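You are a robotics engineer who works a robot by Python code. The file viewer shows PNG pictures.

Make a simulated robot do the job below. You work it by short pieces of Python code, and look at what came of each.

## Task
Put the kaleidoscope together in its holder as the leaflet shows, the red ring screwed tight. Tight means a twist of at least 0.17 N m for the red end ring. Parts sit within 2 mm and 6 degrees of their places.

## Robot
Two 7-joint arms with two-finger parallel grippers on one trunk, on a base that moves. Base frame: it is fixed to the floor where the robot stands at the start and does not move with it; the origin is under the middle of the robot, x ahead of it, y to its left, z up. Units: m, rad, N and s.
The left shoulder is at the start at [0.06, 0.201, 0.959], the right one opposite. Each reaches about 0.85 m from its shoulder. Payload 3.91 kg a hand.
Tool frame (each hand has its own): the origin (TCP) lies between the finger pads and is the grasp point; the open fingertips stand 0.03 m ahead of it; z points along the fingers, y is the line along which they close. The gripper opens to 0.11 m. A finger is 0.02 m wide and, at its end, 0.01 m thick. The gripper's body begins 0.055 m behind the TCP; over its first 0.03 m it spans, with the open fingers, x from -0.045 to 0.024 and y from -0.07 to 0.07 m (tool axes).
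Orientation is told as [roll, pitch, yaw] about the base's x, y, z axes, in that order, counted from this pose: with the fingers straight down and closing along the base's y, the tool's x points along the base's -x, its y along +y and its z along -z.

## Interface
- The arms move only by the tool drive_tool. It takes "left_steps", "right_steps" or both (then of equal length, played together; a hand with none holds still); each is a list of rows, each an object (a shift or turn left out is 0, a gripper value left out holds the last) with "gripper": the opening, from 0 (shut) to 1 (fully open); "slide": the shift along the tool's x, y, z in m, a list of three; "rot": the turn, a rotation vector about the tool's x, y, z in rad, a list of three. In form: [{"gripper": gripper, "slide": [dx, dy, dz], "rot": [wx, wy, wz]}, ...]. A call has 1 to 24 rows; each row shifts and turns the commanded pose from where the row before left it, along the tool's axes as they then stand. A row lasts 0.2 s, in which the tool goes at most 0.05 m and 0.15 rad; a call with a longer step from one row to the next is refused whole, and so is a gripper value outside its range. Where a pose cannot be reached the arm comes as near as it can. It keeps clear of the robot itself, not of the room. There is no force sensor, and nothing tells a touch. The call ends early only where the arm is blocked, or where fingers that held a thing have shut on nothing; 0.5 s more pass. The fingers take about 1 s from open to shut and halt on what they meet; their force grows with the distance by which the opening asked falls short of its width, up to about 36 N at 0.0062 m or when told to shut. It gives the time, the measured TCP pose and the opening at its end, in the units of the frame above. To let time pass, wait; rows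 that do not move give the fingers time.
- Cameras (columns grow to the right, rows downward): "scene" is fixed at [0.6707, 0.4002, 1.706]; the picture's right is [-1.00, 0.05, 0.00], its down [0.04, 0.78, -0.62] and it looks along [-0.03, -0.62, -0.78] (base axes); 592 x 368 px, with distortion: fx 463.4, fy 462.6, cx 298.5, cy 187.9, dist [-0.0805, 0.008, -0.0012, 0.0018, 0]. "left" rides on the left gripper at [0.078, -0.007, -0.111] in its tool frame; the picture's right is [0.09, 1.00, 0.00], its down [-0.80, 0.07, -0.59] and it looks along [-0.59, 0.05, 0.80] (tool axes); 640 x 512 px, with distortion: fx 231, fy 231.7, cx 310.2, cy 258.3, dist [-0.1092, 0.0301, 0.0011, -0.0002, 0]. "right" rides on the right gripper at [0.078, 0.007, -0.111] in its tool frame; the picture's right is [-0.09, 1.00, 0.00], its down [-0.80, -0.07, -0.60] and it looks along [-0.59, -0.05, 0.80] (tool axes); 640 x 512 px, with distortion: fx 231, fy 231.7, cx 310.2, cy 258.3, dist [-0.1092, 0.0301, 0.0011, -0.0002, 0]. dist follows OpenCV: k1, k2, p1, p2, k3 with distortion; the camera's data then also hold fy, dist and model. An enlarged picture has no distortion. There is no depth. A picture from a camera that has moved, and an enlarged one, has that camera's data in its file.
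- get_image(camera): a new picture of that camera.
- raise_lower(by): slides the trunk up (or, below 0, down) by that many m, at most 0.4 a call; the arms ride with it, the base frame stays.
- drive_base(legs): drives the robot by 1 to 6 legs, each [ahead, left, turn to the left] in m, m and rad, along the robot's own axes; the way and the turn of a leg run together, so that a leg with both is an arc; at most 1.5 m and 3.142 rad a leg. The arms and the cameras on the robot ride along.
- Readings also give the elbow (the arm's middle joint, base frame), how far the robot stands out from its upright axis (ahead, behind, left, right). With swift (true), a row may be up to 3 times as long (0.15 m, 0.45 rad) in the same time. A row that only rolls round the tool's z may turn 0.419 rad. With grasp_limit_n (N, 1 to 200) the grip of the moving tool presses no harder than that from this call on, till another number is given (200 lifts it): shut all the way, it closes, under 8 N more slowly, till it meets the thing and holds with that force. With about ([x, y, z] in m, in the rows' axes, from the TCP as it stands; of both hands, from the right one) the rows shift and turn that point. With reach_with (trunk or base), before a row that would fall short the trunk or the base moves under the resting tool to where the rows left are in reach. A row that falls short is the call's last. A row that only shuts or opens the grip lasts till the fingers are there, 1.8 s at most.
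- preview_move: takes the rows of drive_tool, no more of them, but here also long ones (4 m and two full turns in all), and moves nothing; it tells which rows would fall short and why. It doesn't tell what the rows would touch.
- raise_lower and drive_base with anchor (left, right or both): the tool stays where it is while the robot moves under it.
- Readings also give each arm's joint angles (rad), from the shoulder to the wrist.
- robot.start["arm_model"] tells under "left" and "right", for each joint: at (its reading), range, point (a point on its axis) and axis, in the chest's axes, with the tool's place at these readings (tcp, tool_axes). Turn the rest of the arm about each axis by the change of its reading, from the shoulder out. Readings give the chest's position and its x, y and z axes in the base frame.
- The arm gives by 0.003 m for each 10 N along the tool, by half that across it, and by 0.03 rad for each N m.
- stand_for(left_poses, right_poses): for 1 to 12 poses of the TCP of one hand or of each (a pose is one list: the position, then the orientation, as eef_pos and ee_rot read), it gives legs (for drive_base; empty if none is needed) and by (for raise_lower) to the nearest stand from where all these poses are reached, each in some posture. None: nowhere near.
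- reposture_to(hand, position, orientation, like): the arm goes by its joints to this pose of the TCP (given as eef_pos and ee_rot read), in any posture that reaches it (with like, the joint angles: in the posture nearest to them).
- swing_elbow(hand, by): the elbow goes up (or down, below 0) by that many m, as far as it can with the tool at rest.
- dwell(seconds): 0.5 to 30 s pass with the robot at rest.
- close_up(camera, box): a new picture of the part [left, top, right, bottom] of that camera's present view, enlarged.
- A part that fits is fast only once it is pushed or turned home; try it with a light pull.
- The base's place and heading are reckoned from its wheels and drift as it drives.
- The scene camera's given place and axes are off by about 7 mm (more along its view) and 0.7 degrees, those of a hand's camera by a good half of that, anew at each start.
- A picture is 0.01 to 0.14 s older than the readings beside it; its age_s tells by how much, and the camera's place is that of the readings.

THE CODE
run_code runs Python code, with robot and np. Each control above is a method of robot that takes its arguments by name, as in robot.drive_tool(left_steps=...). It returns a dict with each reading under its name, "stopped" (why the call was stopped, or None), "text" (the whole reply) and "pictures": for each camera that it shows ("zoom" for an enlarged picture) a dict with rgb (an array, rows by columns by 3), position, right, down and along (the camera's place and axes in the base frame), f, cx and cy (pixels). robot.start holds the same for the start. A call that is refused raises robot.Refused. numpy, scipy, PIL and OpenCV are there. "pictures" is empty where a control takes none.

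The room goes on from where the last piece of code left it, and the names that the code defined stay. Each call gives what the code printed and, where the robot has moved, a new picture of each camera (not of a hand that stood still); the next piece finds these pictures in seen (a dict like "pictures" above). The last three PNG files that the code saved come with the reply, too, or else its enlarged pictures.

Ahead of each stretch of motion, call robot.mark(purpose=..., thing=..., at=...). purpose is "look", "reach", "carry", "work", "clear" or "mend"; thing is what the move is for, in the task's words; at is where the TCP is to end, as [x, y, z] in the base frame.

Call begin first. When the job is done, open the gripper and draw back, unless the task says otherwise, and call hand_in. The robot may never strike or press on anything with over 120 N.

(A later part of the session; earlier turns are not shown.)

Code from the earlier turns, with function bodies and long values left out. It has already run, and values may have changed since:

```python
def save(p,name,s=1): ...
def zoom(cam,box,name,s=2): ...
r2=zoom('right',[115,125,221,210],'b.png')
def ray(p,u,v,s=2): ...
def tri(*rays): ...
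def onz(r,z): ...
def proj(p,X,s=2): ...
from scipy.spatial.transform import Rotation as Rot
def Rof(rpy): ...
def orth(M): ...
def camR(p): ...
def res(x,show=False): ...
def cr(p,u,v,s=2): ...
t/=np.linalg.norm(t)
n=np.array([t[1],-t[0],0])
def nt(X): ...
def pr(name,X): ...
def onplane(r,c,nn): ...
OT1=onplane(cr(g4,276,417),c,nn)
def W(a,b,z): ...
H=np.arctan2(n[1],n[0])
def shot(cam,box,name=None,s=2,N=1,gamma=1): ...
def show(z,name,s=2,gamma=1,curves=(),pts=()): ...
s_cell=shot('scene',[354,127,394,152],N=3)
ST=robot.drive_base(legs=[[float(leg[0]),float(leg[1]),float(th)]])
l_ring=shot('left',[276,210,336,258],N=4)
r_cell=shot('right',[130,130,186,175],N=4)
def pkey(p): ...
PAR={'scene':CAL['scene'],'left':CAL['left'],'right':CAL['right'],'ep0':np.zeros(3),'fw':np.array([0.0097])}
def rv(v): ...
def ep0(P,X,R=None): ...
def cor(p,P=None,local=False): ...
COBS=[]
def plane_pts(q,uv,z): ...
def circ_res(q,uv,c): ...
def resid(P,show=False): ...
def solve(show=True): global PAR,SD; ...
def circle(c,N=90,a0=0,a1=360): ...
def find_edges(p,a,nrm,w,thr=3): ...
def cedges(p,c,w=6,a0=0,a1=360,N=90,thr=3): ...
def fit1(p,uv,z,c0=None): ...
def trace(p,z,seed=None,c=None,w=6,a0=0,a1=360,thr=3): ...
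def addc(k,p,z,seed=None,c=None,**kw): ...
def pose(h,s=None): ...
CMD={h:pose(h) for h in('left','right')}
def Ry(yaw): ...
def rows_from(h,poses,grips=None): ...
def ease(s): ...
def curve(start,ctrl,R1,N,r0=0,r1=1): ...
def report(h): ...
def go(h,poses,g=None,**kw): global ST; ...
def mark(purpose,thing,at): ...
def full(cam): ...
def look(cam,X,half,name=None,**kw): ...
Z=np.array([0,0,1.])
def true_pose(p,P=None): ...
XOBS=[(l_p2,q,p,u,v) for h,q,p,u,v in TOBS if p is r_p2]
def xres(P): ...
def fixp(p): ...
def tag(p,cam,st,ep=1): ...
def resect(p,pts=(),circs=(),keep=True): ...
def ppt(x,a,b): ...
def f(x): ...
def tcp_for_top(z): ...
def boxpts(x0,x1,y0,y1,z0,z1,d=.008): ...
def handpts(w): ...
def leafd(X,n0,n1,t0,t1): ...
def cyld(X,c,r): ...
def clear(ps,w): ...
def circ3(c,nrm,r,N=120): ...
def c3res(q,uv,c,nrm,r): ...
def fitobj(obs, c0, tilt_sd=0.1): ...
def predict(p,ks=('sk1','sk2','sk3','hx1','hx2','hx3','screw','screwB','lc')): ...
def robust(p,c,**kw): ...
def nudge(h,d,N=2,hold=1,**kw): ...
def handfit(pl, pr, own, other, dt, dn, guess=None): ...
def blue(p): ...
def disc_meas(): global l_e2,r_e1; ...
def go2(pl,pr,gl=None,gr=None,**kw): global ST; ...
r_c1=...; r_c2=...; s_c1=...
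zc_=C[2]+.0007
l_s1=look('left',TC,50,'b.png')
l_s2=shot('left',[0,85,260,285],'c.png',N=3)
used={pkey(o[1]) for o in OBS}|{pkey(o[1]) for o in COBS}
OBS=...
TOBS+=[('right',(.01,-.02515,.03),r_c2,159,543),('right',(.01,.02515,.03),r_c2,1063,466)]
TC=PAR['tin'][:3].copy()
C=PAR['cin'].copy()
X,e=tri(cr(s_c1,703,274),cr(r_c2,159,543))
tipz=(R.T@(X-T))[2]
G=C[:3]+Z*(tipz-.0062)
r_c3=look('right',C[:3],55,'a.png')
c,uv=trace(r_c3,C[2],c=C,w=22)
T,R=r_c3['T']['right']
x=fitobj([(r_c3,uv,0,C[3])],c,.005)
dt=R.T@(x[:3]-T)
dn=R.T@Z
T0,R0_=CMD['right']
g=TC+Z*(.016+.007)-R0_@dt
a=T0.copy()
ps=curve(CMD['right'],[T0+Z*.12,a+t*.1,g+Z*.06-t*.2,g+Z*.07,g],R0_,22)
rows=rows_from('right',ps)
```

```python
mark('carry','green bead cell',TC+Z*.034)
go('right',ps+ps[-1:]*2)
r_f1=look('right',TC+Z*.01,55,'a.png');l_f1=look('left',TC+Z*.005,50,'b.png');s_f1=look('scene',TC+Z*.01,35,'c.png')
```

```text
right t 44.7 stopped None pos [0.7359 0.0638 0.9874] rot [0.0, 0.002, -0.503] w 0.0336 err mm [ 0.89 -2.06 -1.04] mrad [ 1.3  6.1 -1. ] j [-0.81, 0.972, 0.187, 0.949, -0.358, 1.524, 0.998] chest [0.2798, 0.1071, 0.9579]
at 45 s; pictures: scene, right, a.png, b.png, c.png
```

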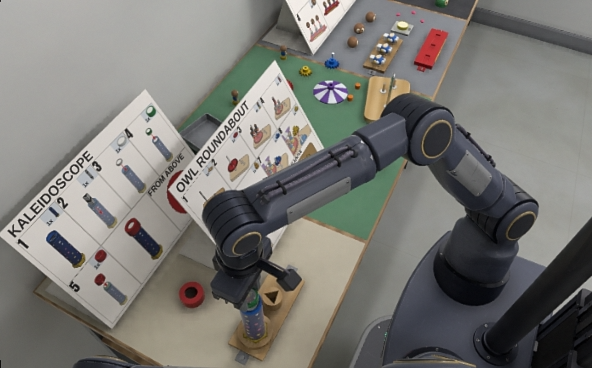

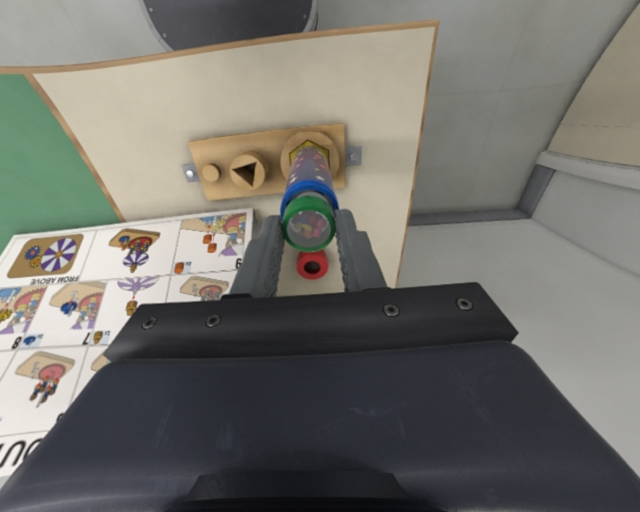

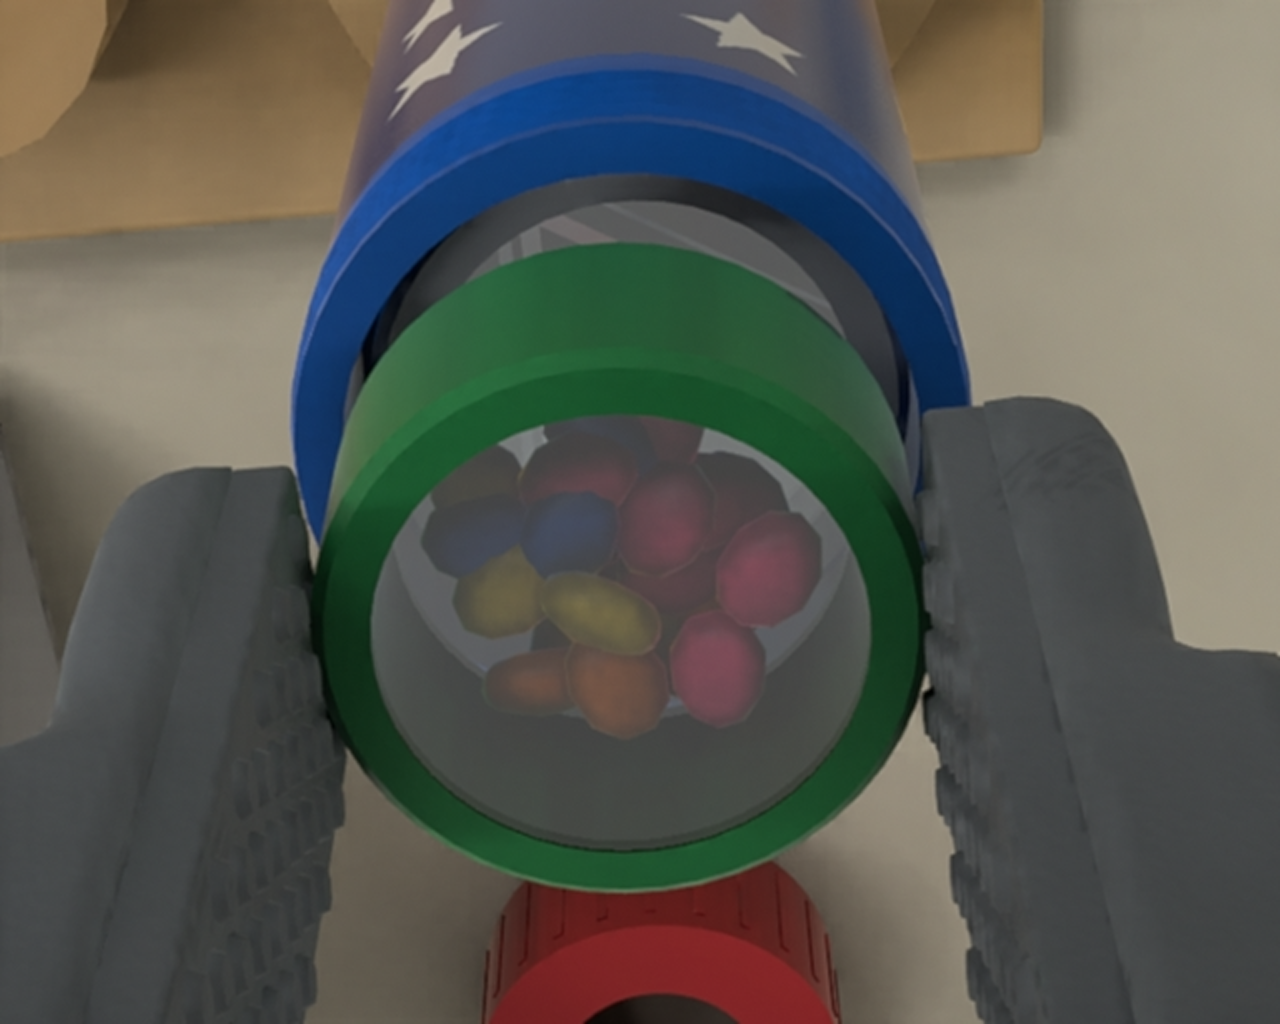

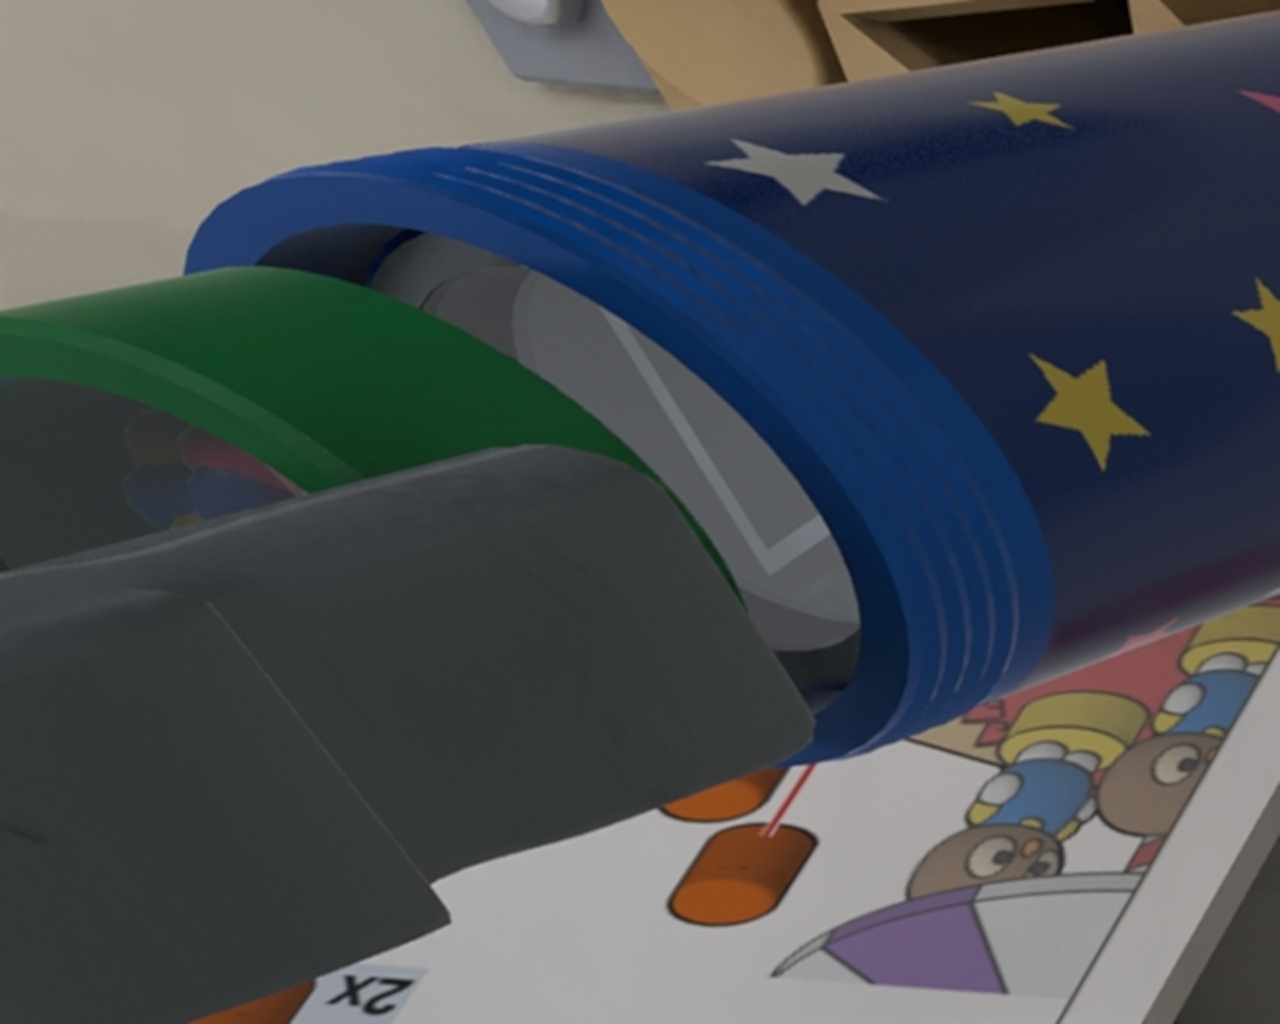

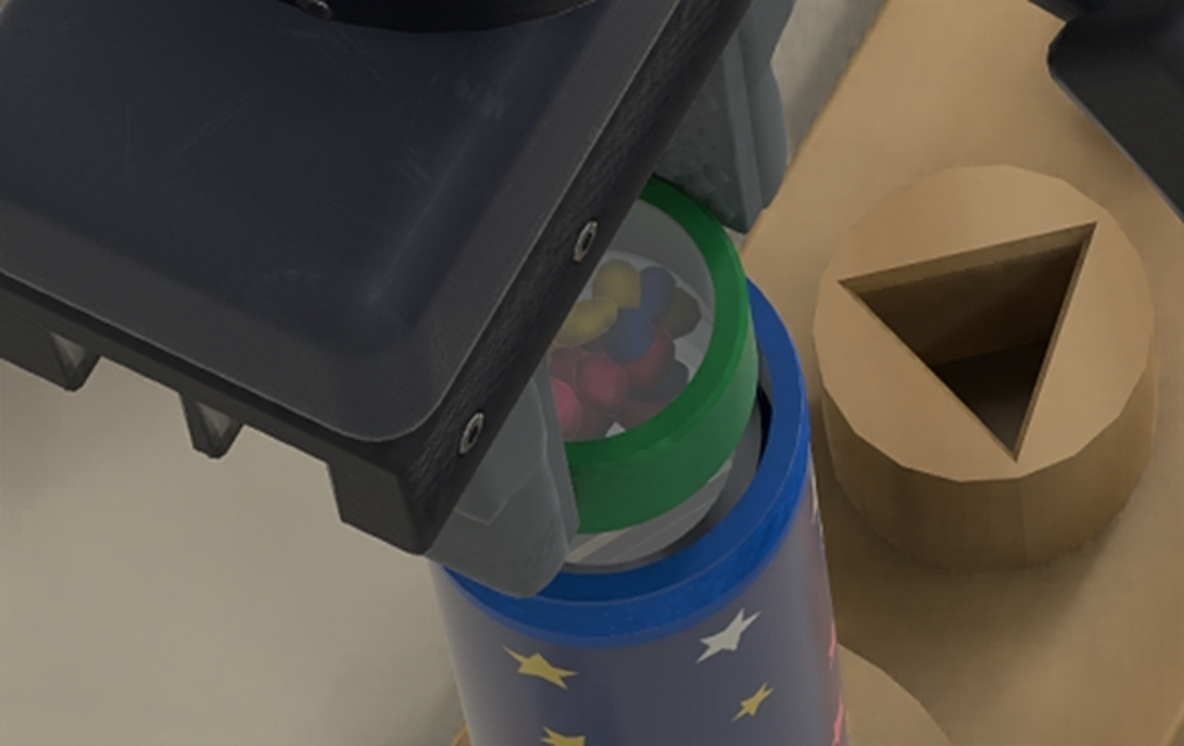

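```python
def green(p):
    q=dict(p);im=p['img'];b=np.clip(im[:,:,1]-0.5*im[:,:,0]-.7*im[:,:,2],0,30)*2;q['img']=np.stack([b]*3,-1);return q
def cell_meas():
    global r_f1,l_f1,s_f1
    r_f1=look('right',TC+Z*.01,55);l_f1=look('left',TC+Z*.005,50);s_f1=look('scene',TC+Z*.01,35)
    PAR[pkey(r_f1)]=np.zeros(6);PAR[pkey(l_f1)]=np.zeros(6)
    resect(blue(l_f1),[],[('tin',dict(a0=10,a1=150,w=20))],keep=False)
    T,R,c=handfit(blue(r_f1),green(l_f1),[(PAR['tin'],90,215)],[(0,C[3],110,150),(.015,.0173,115,150)],dt,dn)
    cv=[circle(PAR['tin'],60),circle(np.r_[c,C[3]],60),circle(np.r_[c-Z*.015,.0173],60)]
    print('n,t,z',nt(c-TC)*1000)
    show(r_f1,'a.png',curves=cv);show(l_f1,'b.png',curves=cv);show(s_f1,'c.png',curves=cv);return T,R,c
T,R,c=cell_meas()
```

```text
left [735.25  65.85 941.39  17.86] 85 0.62
resect [-0.01  0.03  0.1  -0.05 -0.03 -0.03] cost 1.2 []
e [-0.23  0.7   0.31  1.61  1.7   0.  ] cost 28.3 part-TC [ 0.4  -1.05 22.11]
n,t,z [ 0.8594 -0.7251 22.1094]
at 45 s; pictures: a.png, b.png, c.png
```

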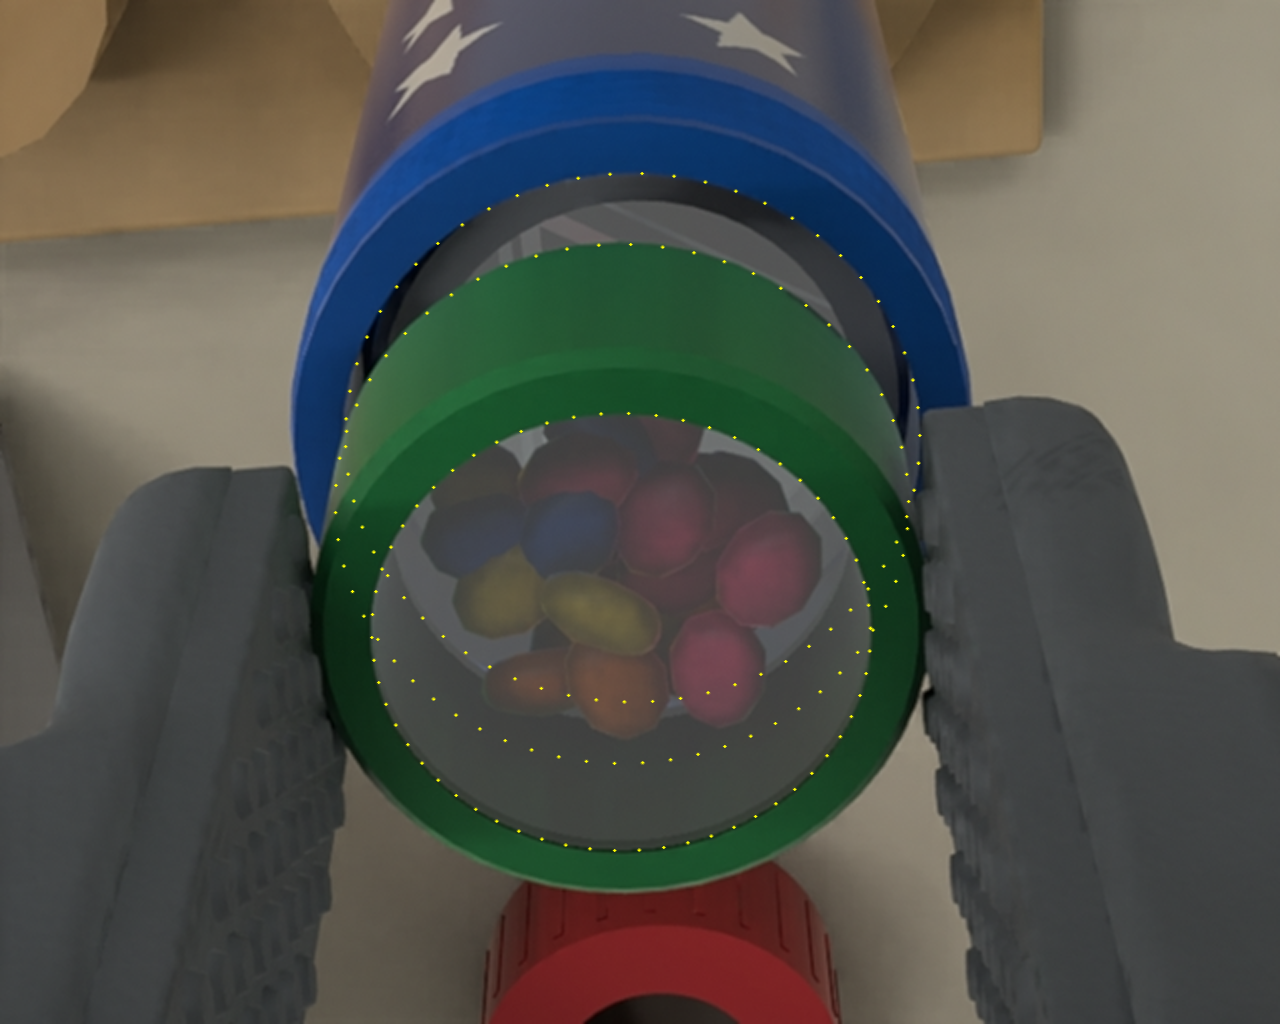

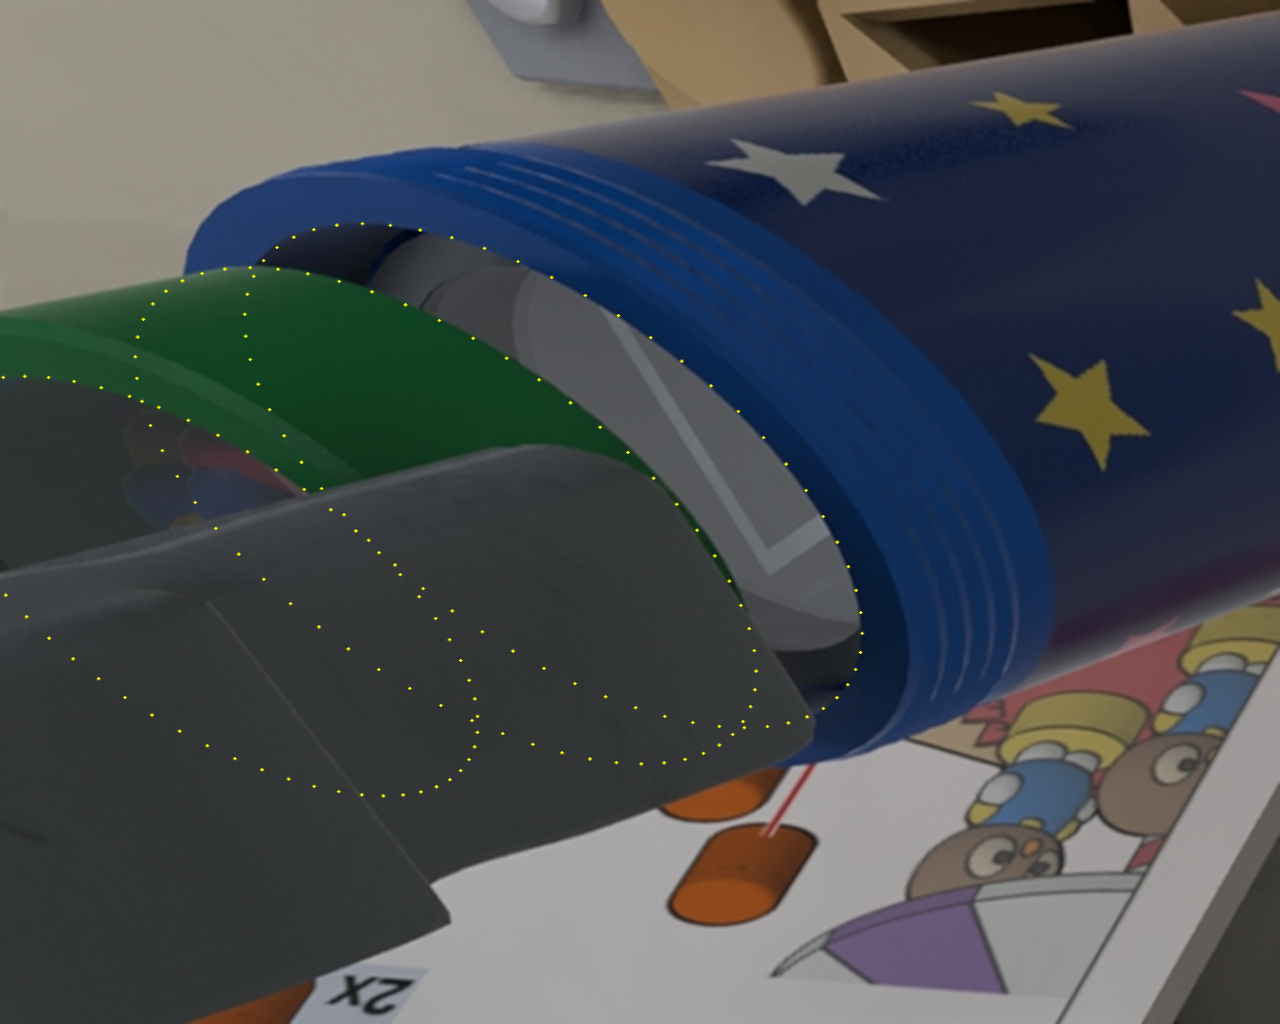

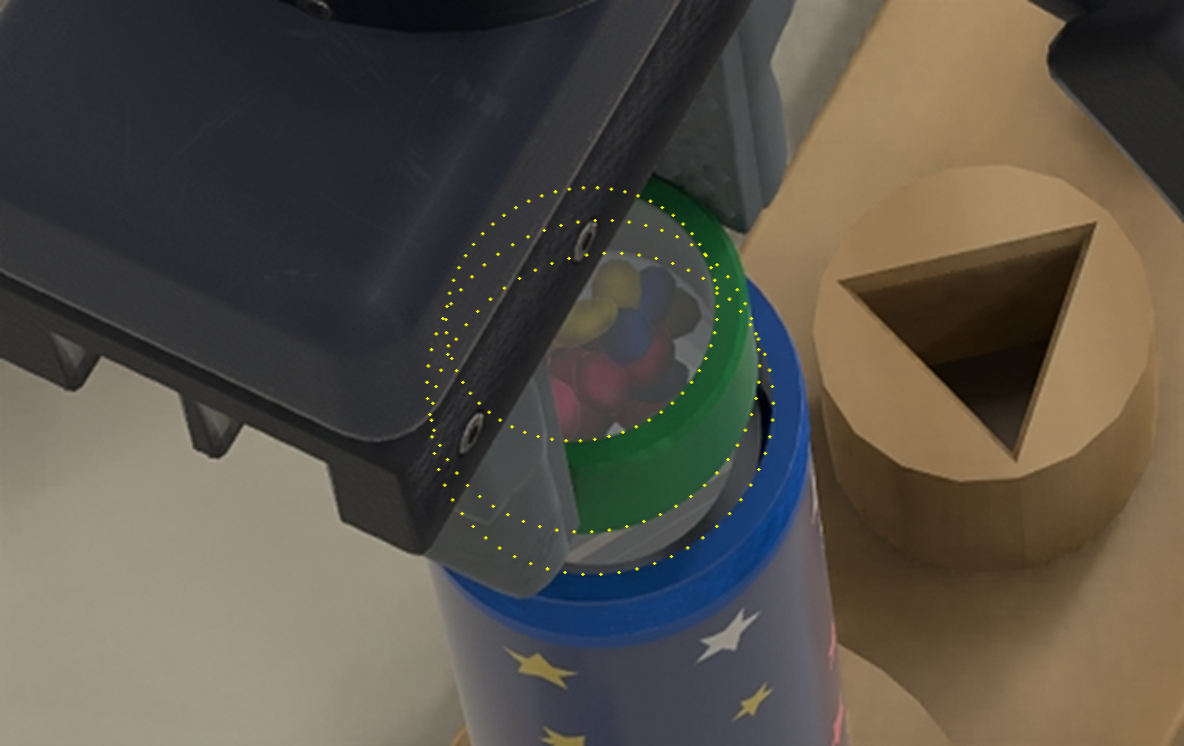

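```python
nudge('right',-0.0007*n+0.0006*t-Z*.0046,N=2,hold=0)
T,R,c=cell_meas()
if np.linalg.norm((c-TC)[:2])<0.0008:
    d=TC-c;nudge('right',np.r_[d[:2]*.5,d[2]+.010-.0003],N=3,hold=0)
    T,R,c=cell_meas()
```

```text
right t 45.6 stopped None pos [0.7357 0.0664 0.9816] rot [0.0, 0.002, -0.503] w 0.0336 err mm [ 1.01 -0.33 -2.24] mrad [ 1.3  6.1 -1. ] j [-0.81, 0.974, 0.185, 0.962, -0.358, 1.511, 1.004] chest [0.2798, 0.1071, 0.9579]
left [735.28  65.86 941.39  17.84] 70 0.74
resect [-0.04 -0.01  0.05 -0.05  0.01 -0.04] cost 1.2 []
e [-0.59 -0.29  1.16  1.16  1.41 -0.  ] cost 17.4 part-TC [-0.05 -0.09 17.63]
n,t,z [ 0.0008 -0.1068 17.6292]
right t 46.5 stopped None pos [0.735  0.0654 0.9746] rot [0.002, 0.002, -0.503] w 0.0336 err mm [ 0.29 -1.37 -1.32] mrad [ 3.   5.1 -1. ] j [-0.806, 0.974, 0.183, 0.986, -0.358, 1.487, 1.007] chest [0.2797, 0.1072, 0.958]
left [734.82  66.22 941.39  17.05] 37 0.58
resect [-0.05  0.15 -0.06  0.1   0.17 -0.14] cost 3.4 []
e [ 0.11  0.52  0.71 -0.02 -0.68 -0.01] cost 10.3 part-TC [-0.64 -0.07  9.88]
n,t,z [-0.5245 -0.3669  9.8821]
at 47 s; pictures: scene, right, a.png, b.png, c.png
```

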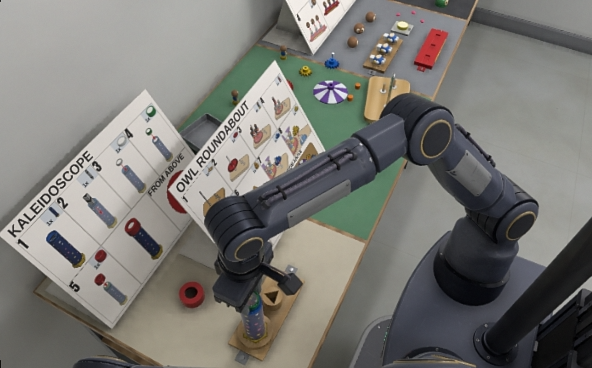

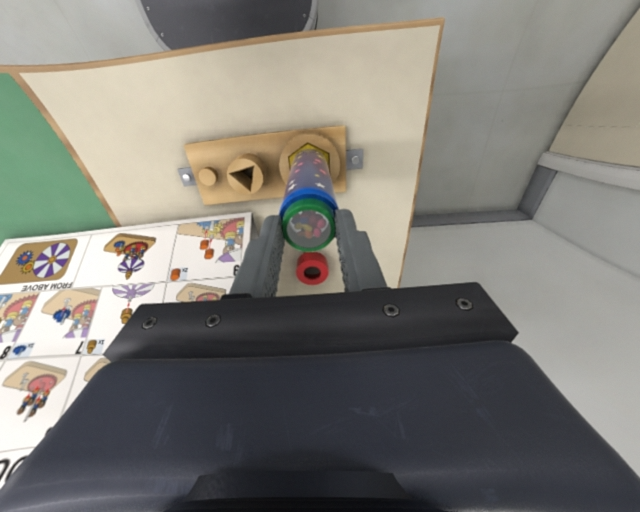

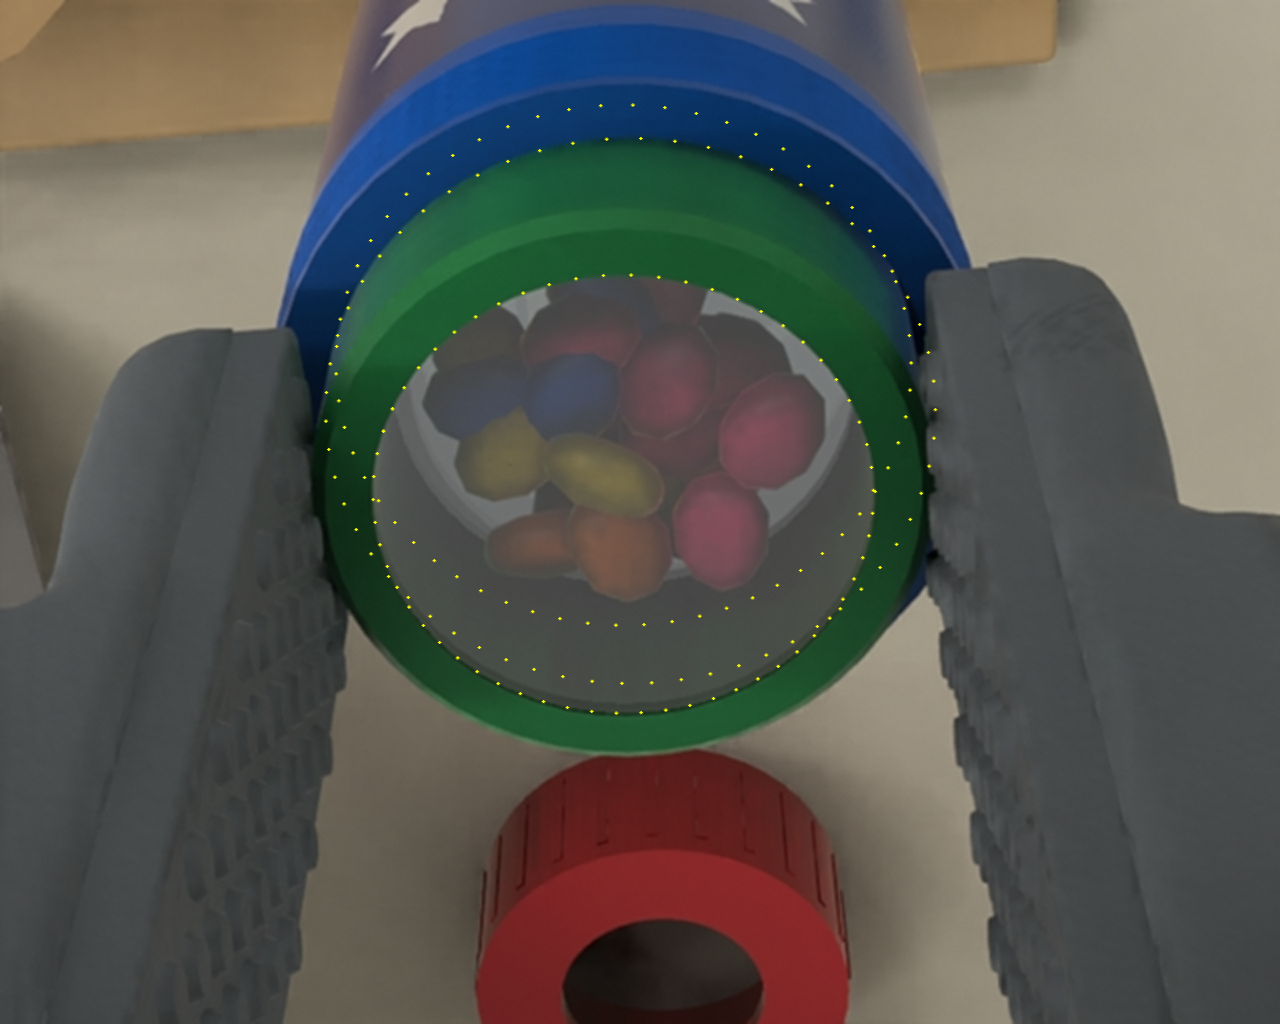

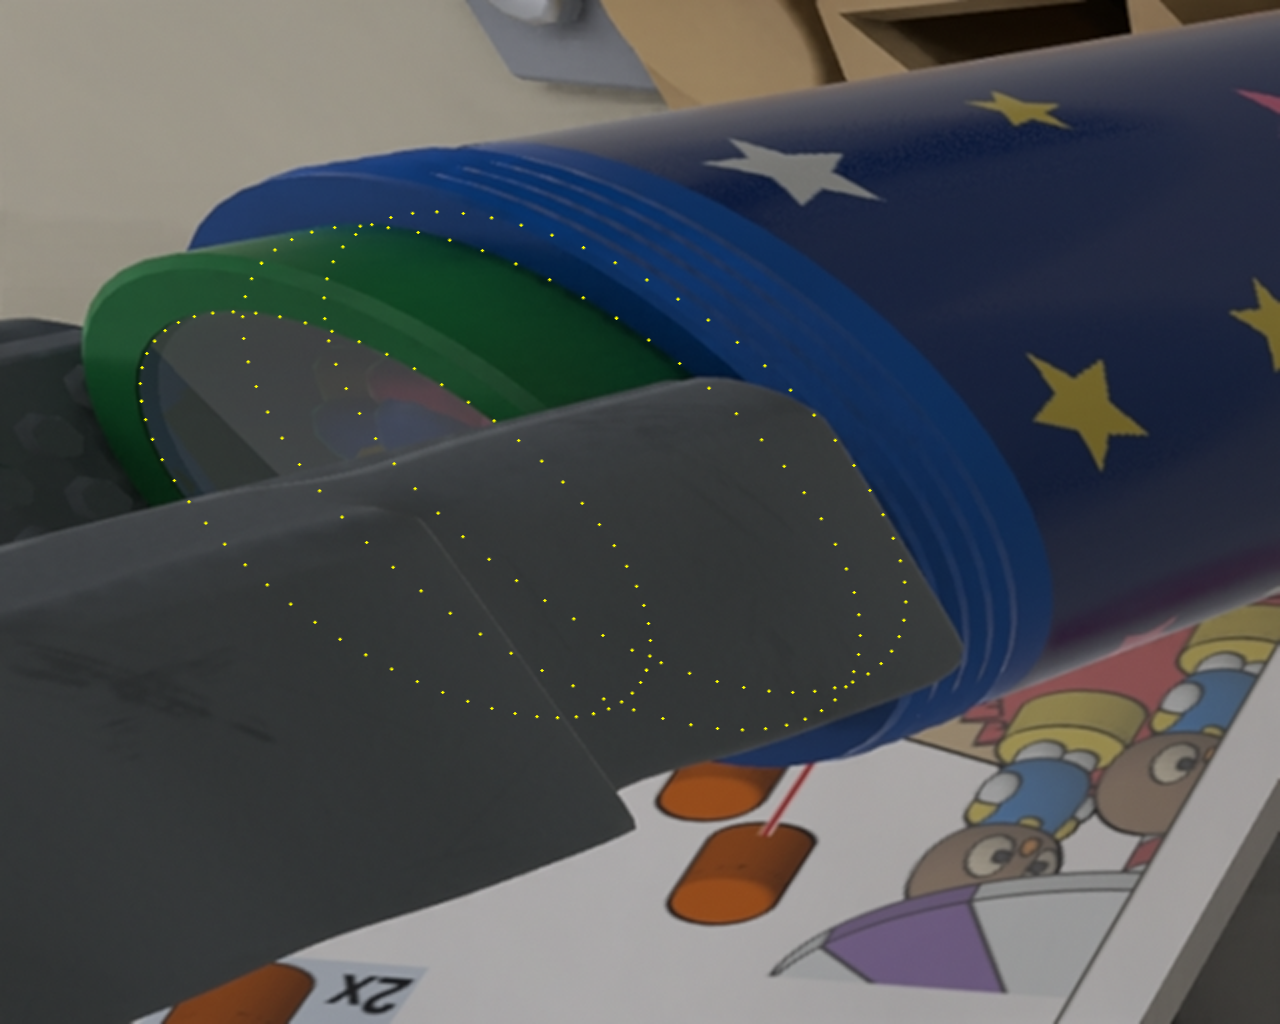

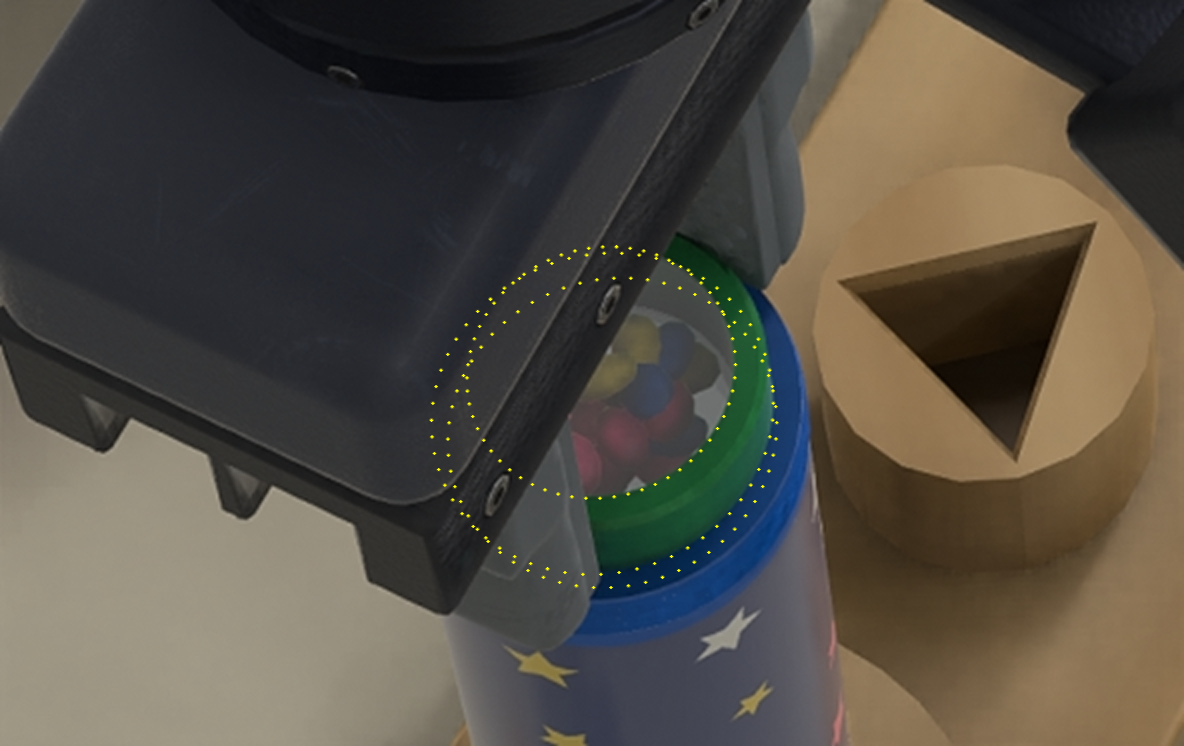

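```python
RG=PAR['rout'].copy();print(nt(RG[:3]))
CMD['right']=(T,R);CMD['left']=true_pose(l_f1)
gr=W(.61,.15,1.045)
pr_=curve(CMD['right'],[T+Z*.05,T+Z*.07-t*.03,gr],Ry(H),11);pr_+=pr_[-1:]*6
yawR=H-np.radians(80);pre=RG[:3]+Z*(.031+.014)
pl=curve(CMD['left'],[W(.70,.60,1.02),W(.774,.48,.98),pre+Z*.05,pre],Ry(yawR),16,0,.92);pl+=pl[-1:];clear(pl,.07);clear(pr_,.055)
rows=rows_from('left',pl);print(max(np.linalg.norm(r['rot']) for r in rows),max(np.linalg.norm(r['slide']) for r in rows_from('right',pr_)))
print(min(np.linalg.norm((a[0]-b[0])[:2]) for a,b in zip(pl,pr_)))
print(robot.preview_move(left_steps=rows,right_steps=rows_from('right',pr_))['text'])
pr('owl top',OT1);print(nt(PAR['lc']))
```

```text
[0.7733 0.4002 0.804 ]
tube,socket,owl leaflet,kal leaflet,owl,pole
[[195 185 171 156 140 124 110  97  85  78  70  61  57  57  58  58  58]
 [318 308 295 280 263 245 225 205 185 166 148 132 119 109 103  98  98]
 [314 300 282 261 238 214 185 154 123  95  71  50  33  22  15  14  14]
 [342 330 316 299 272 242 212 186 164 145 128 113 100  90  82  76  76]
 [747 738 725 708 689 668 645 622 600 578 558 541 528 518 510 507 507]
 [926 915 899 881 860 839 816 793 772 752 735 721 706 696 691 690 690]]
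tube,socket,owl leaflet,kal leaflet,owl,pole
[[ 18  37  53  62  77 101 129 157 182 202 215 215 215 215 215 215 215]
 [144 164 179 188 194 197 201 209 219 229 236 236 236 236 236 236 236]
 [139 146 150 155 157 159 160 161 161 162 162 162 162 162 162 162 162]
 [317 326 334 339 342 343 344 345 346 346 346 346 346 346 346 346 346]
 [496 497 486 463 434 404 375 349 326 309 299 299 299 299 299 299 299]
 [668 663 644 616 585 551 519 488 462 442 429 429 429 429 429 429 429]]
0.1252271859318147 0.035374289411483295
0.2523778798268868
every row is in reach
owl top [ 0.8795 -0.1112  1.0449] nt [0.8246 0.3255 1.0449]
[0.6703 0.3238 0.7851]
at 47 s; pictures: scene
```

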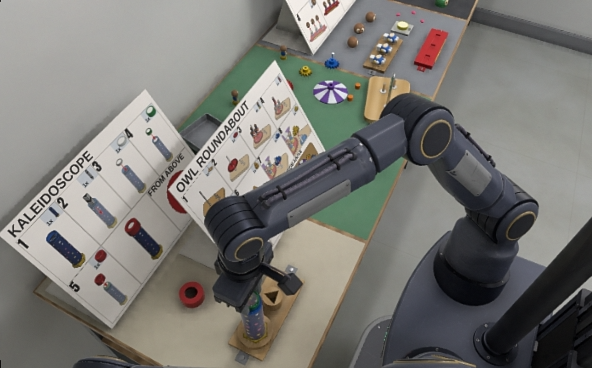

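```python
yawR=H-np.radians(85)
pl=curve(CMD['left'],[W(.70,.60,1.02),W(.774,.48,.98),pre+Z*.05,pre],Ry(yawR),16,0,.92);pl+=pl[-1:]
mark('clear','green bead cell',gr)
go('right',[CMD['right']],0.5)
mark('reach','red ring',RG[:3]+Z*.014)
go2(pl,pr_)
l_r1=look('left',RG[:3],75,'a.png');s_r1=shot('scene',[120,170,320,330],'b.png');r_r1=look('right',TC+Z*.008,50,'c.png')
```

```text
right t 47.4 stopped None pos [0.7344 0.0665 0.9736] rot [0.0, 0.002, -0.503] w 0.0547 err mm [-0.09  0.76 -1.73] mrad [-1.2  1.3 -0.4] j [-0.806, 0.977, 0.183, 0.983, -0.358, 1.487, 1.007] chest [0.2798, 0.1071, 0.9579]
left t 51.5 stopped None pos [ 0.8686 -0.0223  0.8462] rot [-0.004, 0.005, -1.989] w 0.0703 err mm [-1.85 -1.15 -2.76] mrad [ 6.2  1.6 -3.7] j [-0.058, 0.82, 0.084, 1.26, -0.456, 1.15, -1.154] chest [0.2788, 0.1051, 0.9579]
right t 51.5 stopped None pos [ 0.6069 -0.1606  1.0442] rot [-0.006, -0.002, -0.502] w 0.0547 err mm [-0.05  1.31 -0.8 ] mrad [-6.2  1.1 -0.2] j [-0.438, 0.365, 0.162, 1.492, -0.353, 1.496, 0.649] chest [0.2788, 0.1051, 0.9579]
at 52 s; pictures: scene, right, left, a.png, b.png, c.png
```

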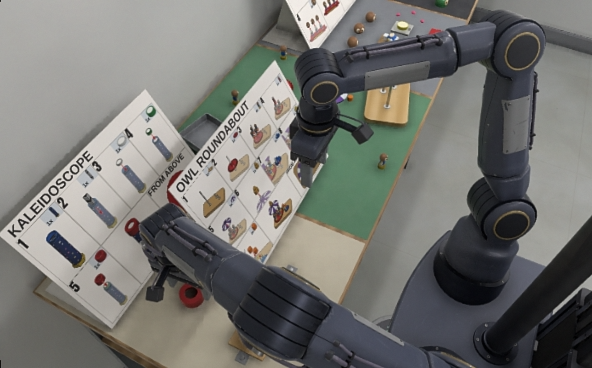

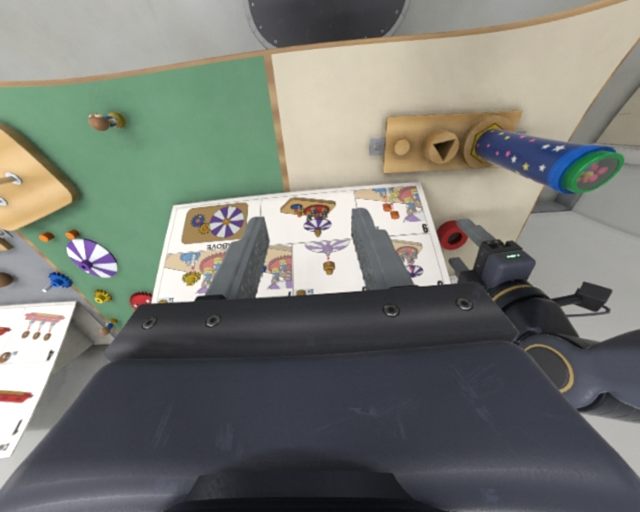

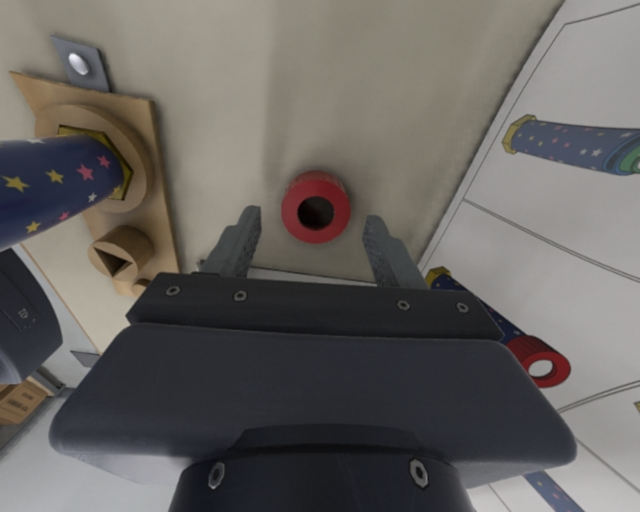

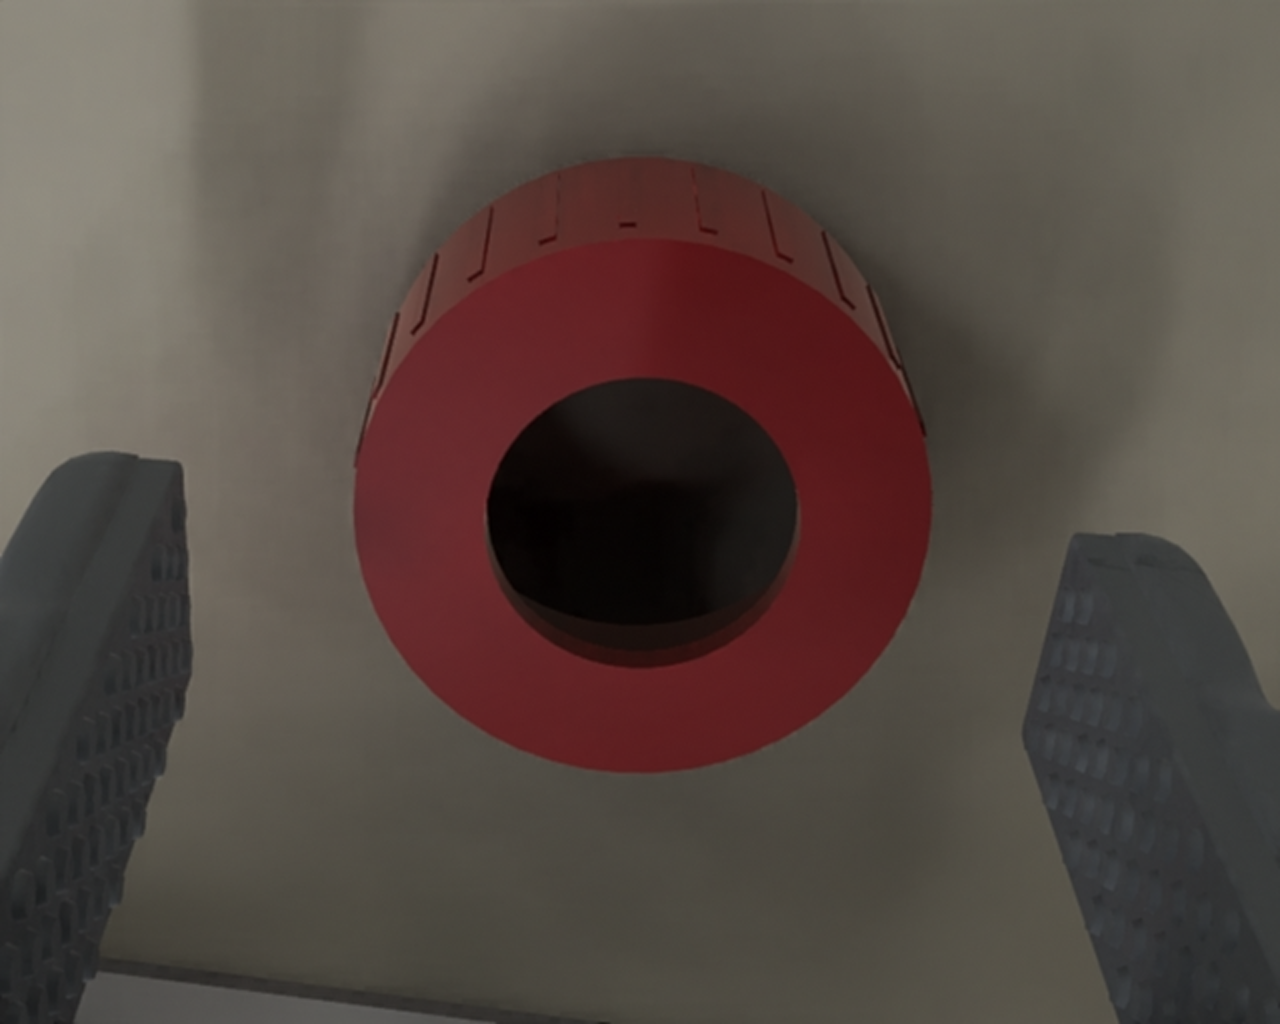

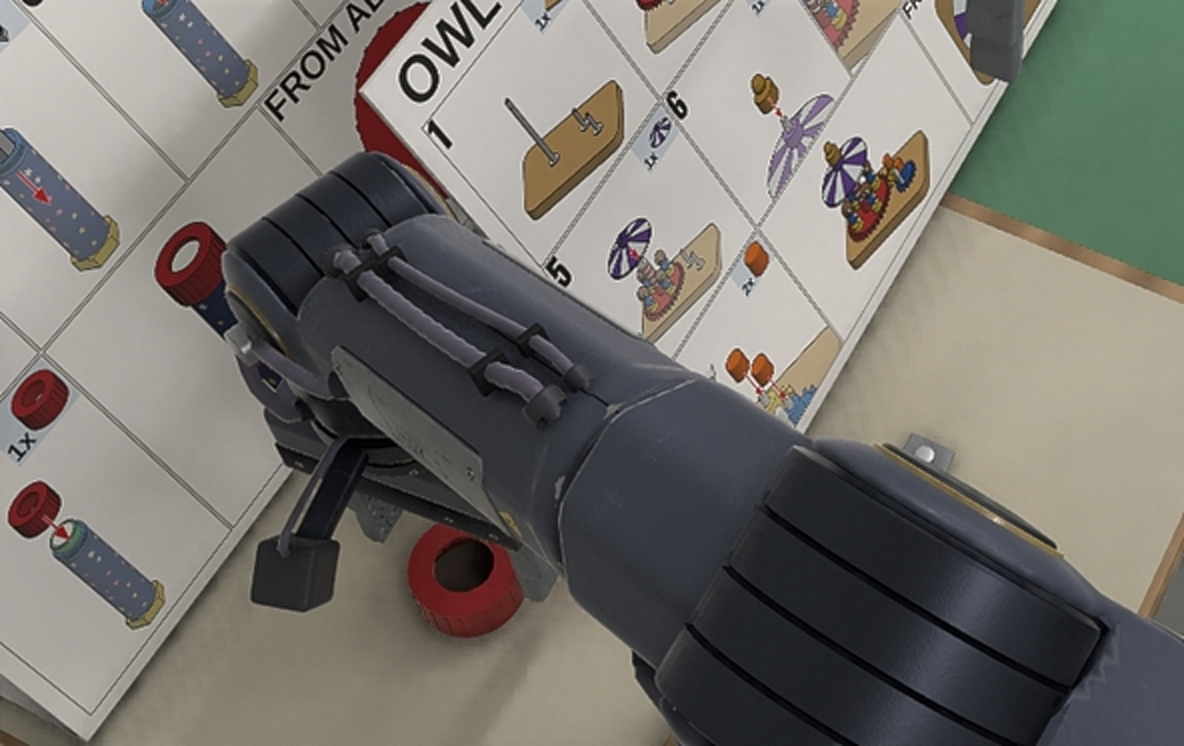

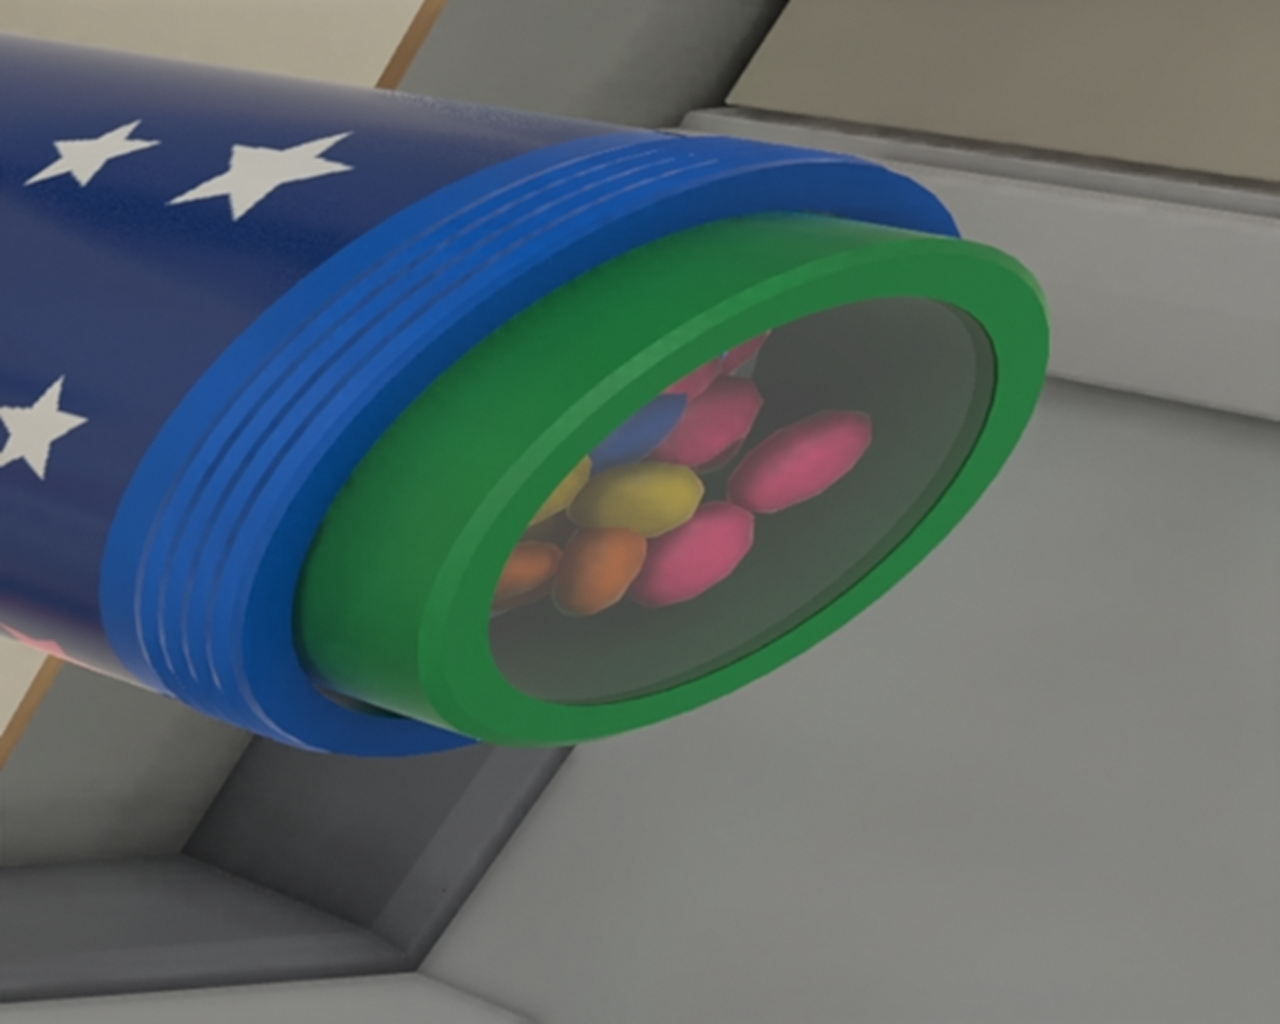

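```python
def red(p):
    q=dict(p);im=p['img'];b=np.clip(im[:,:,0]-1.2*im[:,:,1],0,60);q['img']=np.stack([b]*3,-1);return q
T,R=resect(l_r1,[],[('rout',dict(w=25))],keep=False)
print(T,'ring in tool',R.T@(RG[:3]-T)*1000,'elbow',nt(np.array(ST['left_elbow'])))
ci,_=trace(l_r1,RG[2],[(485,510),(645,377),(801,515),(640,668)]);RI=ci[3]
zb_=PAR['mat'][2]
print('bore',[np.linalg.norm((onz(cr(l_r1,*q),zb_)-RG[:3])[:2]) for q in[(640,625),(560,610),(720,614)]],[np.linalg.norm((onz(cr(l_ring,*q),zb_)-RG[:3])[:2]) for q in[(648,651),(570,639)]])
print('outer bottom',np.linalg.norm((onz(cr(l_r1,640,157),zb_)-RG[:3])[:2]),np.linalg.norm((onz(cr(l_ring,650,232),zb_)-RG[:3])[:2]),RG[2]-zb_)
CMD['left']=(T,R)
G=RG[:3]+Z*(.0305-.016);Rg=rv(0.6*Rot.from_matrix(Ry(yawR)@R.T).as_rotvec()*[1,1,0])@R
ps=curve(CMD['left'],[G+Z*0.02,G],Rg,5);clear(ps,.07)
go('left',ps+[ps[-1]],[None]*5+[0.0],grasp_limit_n=12)
l_r2=look('left',RG[:3],75,'a.png')
c,uv=trace(l_r2,RG[2],c=RG,w=25);T,R=l_r2['T']['left'];x=fitobj([(l_r2,uv,0,RG[3])],c,.005);print('in tool',R.T@(x[:3]-T)*1000);show(l_r2,'a.png',curves=[circle(c,50)])
```

```text
left [870.7  -21.53 803.96  25.37] 84 0.73
resect [-0.2   0.53  0.33  0.06  0.07  0.01] cost 2.0 []
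[ 0.8685 -0.0214  0.8464] ring in tool [ 0.8669  1.8472 42.4717] elbow [0.4993 0.4902 1.1776]
left [870.46 -21.17 803.96  13.89] 82 0.74
bore [np.float64(0.02254685416890457), np.float64(0.022239946580370564), np.float64(0.023024811849261608)] [np.float64(0.022682557643627678), np.float64(0.022833760342645164)]
outer bottom 0.025182513370856415 0.025075460623322495 0.024436201941718028
tube,socket,owl leaflet,kal leaflet,owl,pole
[[ 59  59  59  59  59]
 [ 96  95  94  91  89]
 [ 15  15  16  16  16]
 [ 75  72  69  68  67]
 [506 506 506 505 505]
 [689 690 690 690 690]]
left t 54.9 stopped None pos [ 0.8696 -0.0212  0.8188] rot [-0.003, 0.0, -1.988] w 0.0505 err mm [-0.85 -0.05  0.34] mrad [-1.2  1.9  0.8] j [-0.038, 0.859, 0.077, 1.272, -0.464, 1.091, -1.154] chest [0.2789, 0.1051, 0.9579]
left [870.46 -22.09 803.96  25.54] 78 0.86
obj [870.57 -21.76 804.57   0.89   0.27] sd [0.04 0.09 0.16 3.12 3.07] cost 1.5
in tool [-0.1075 -0.0131 15.2273]
at 55 s; pictures: scene, left, a.png
```

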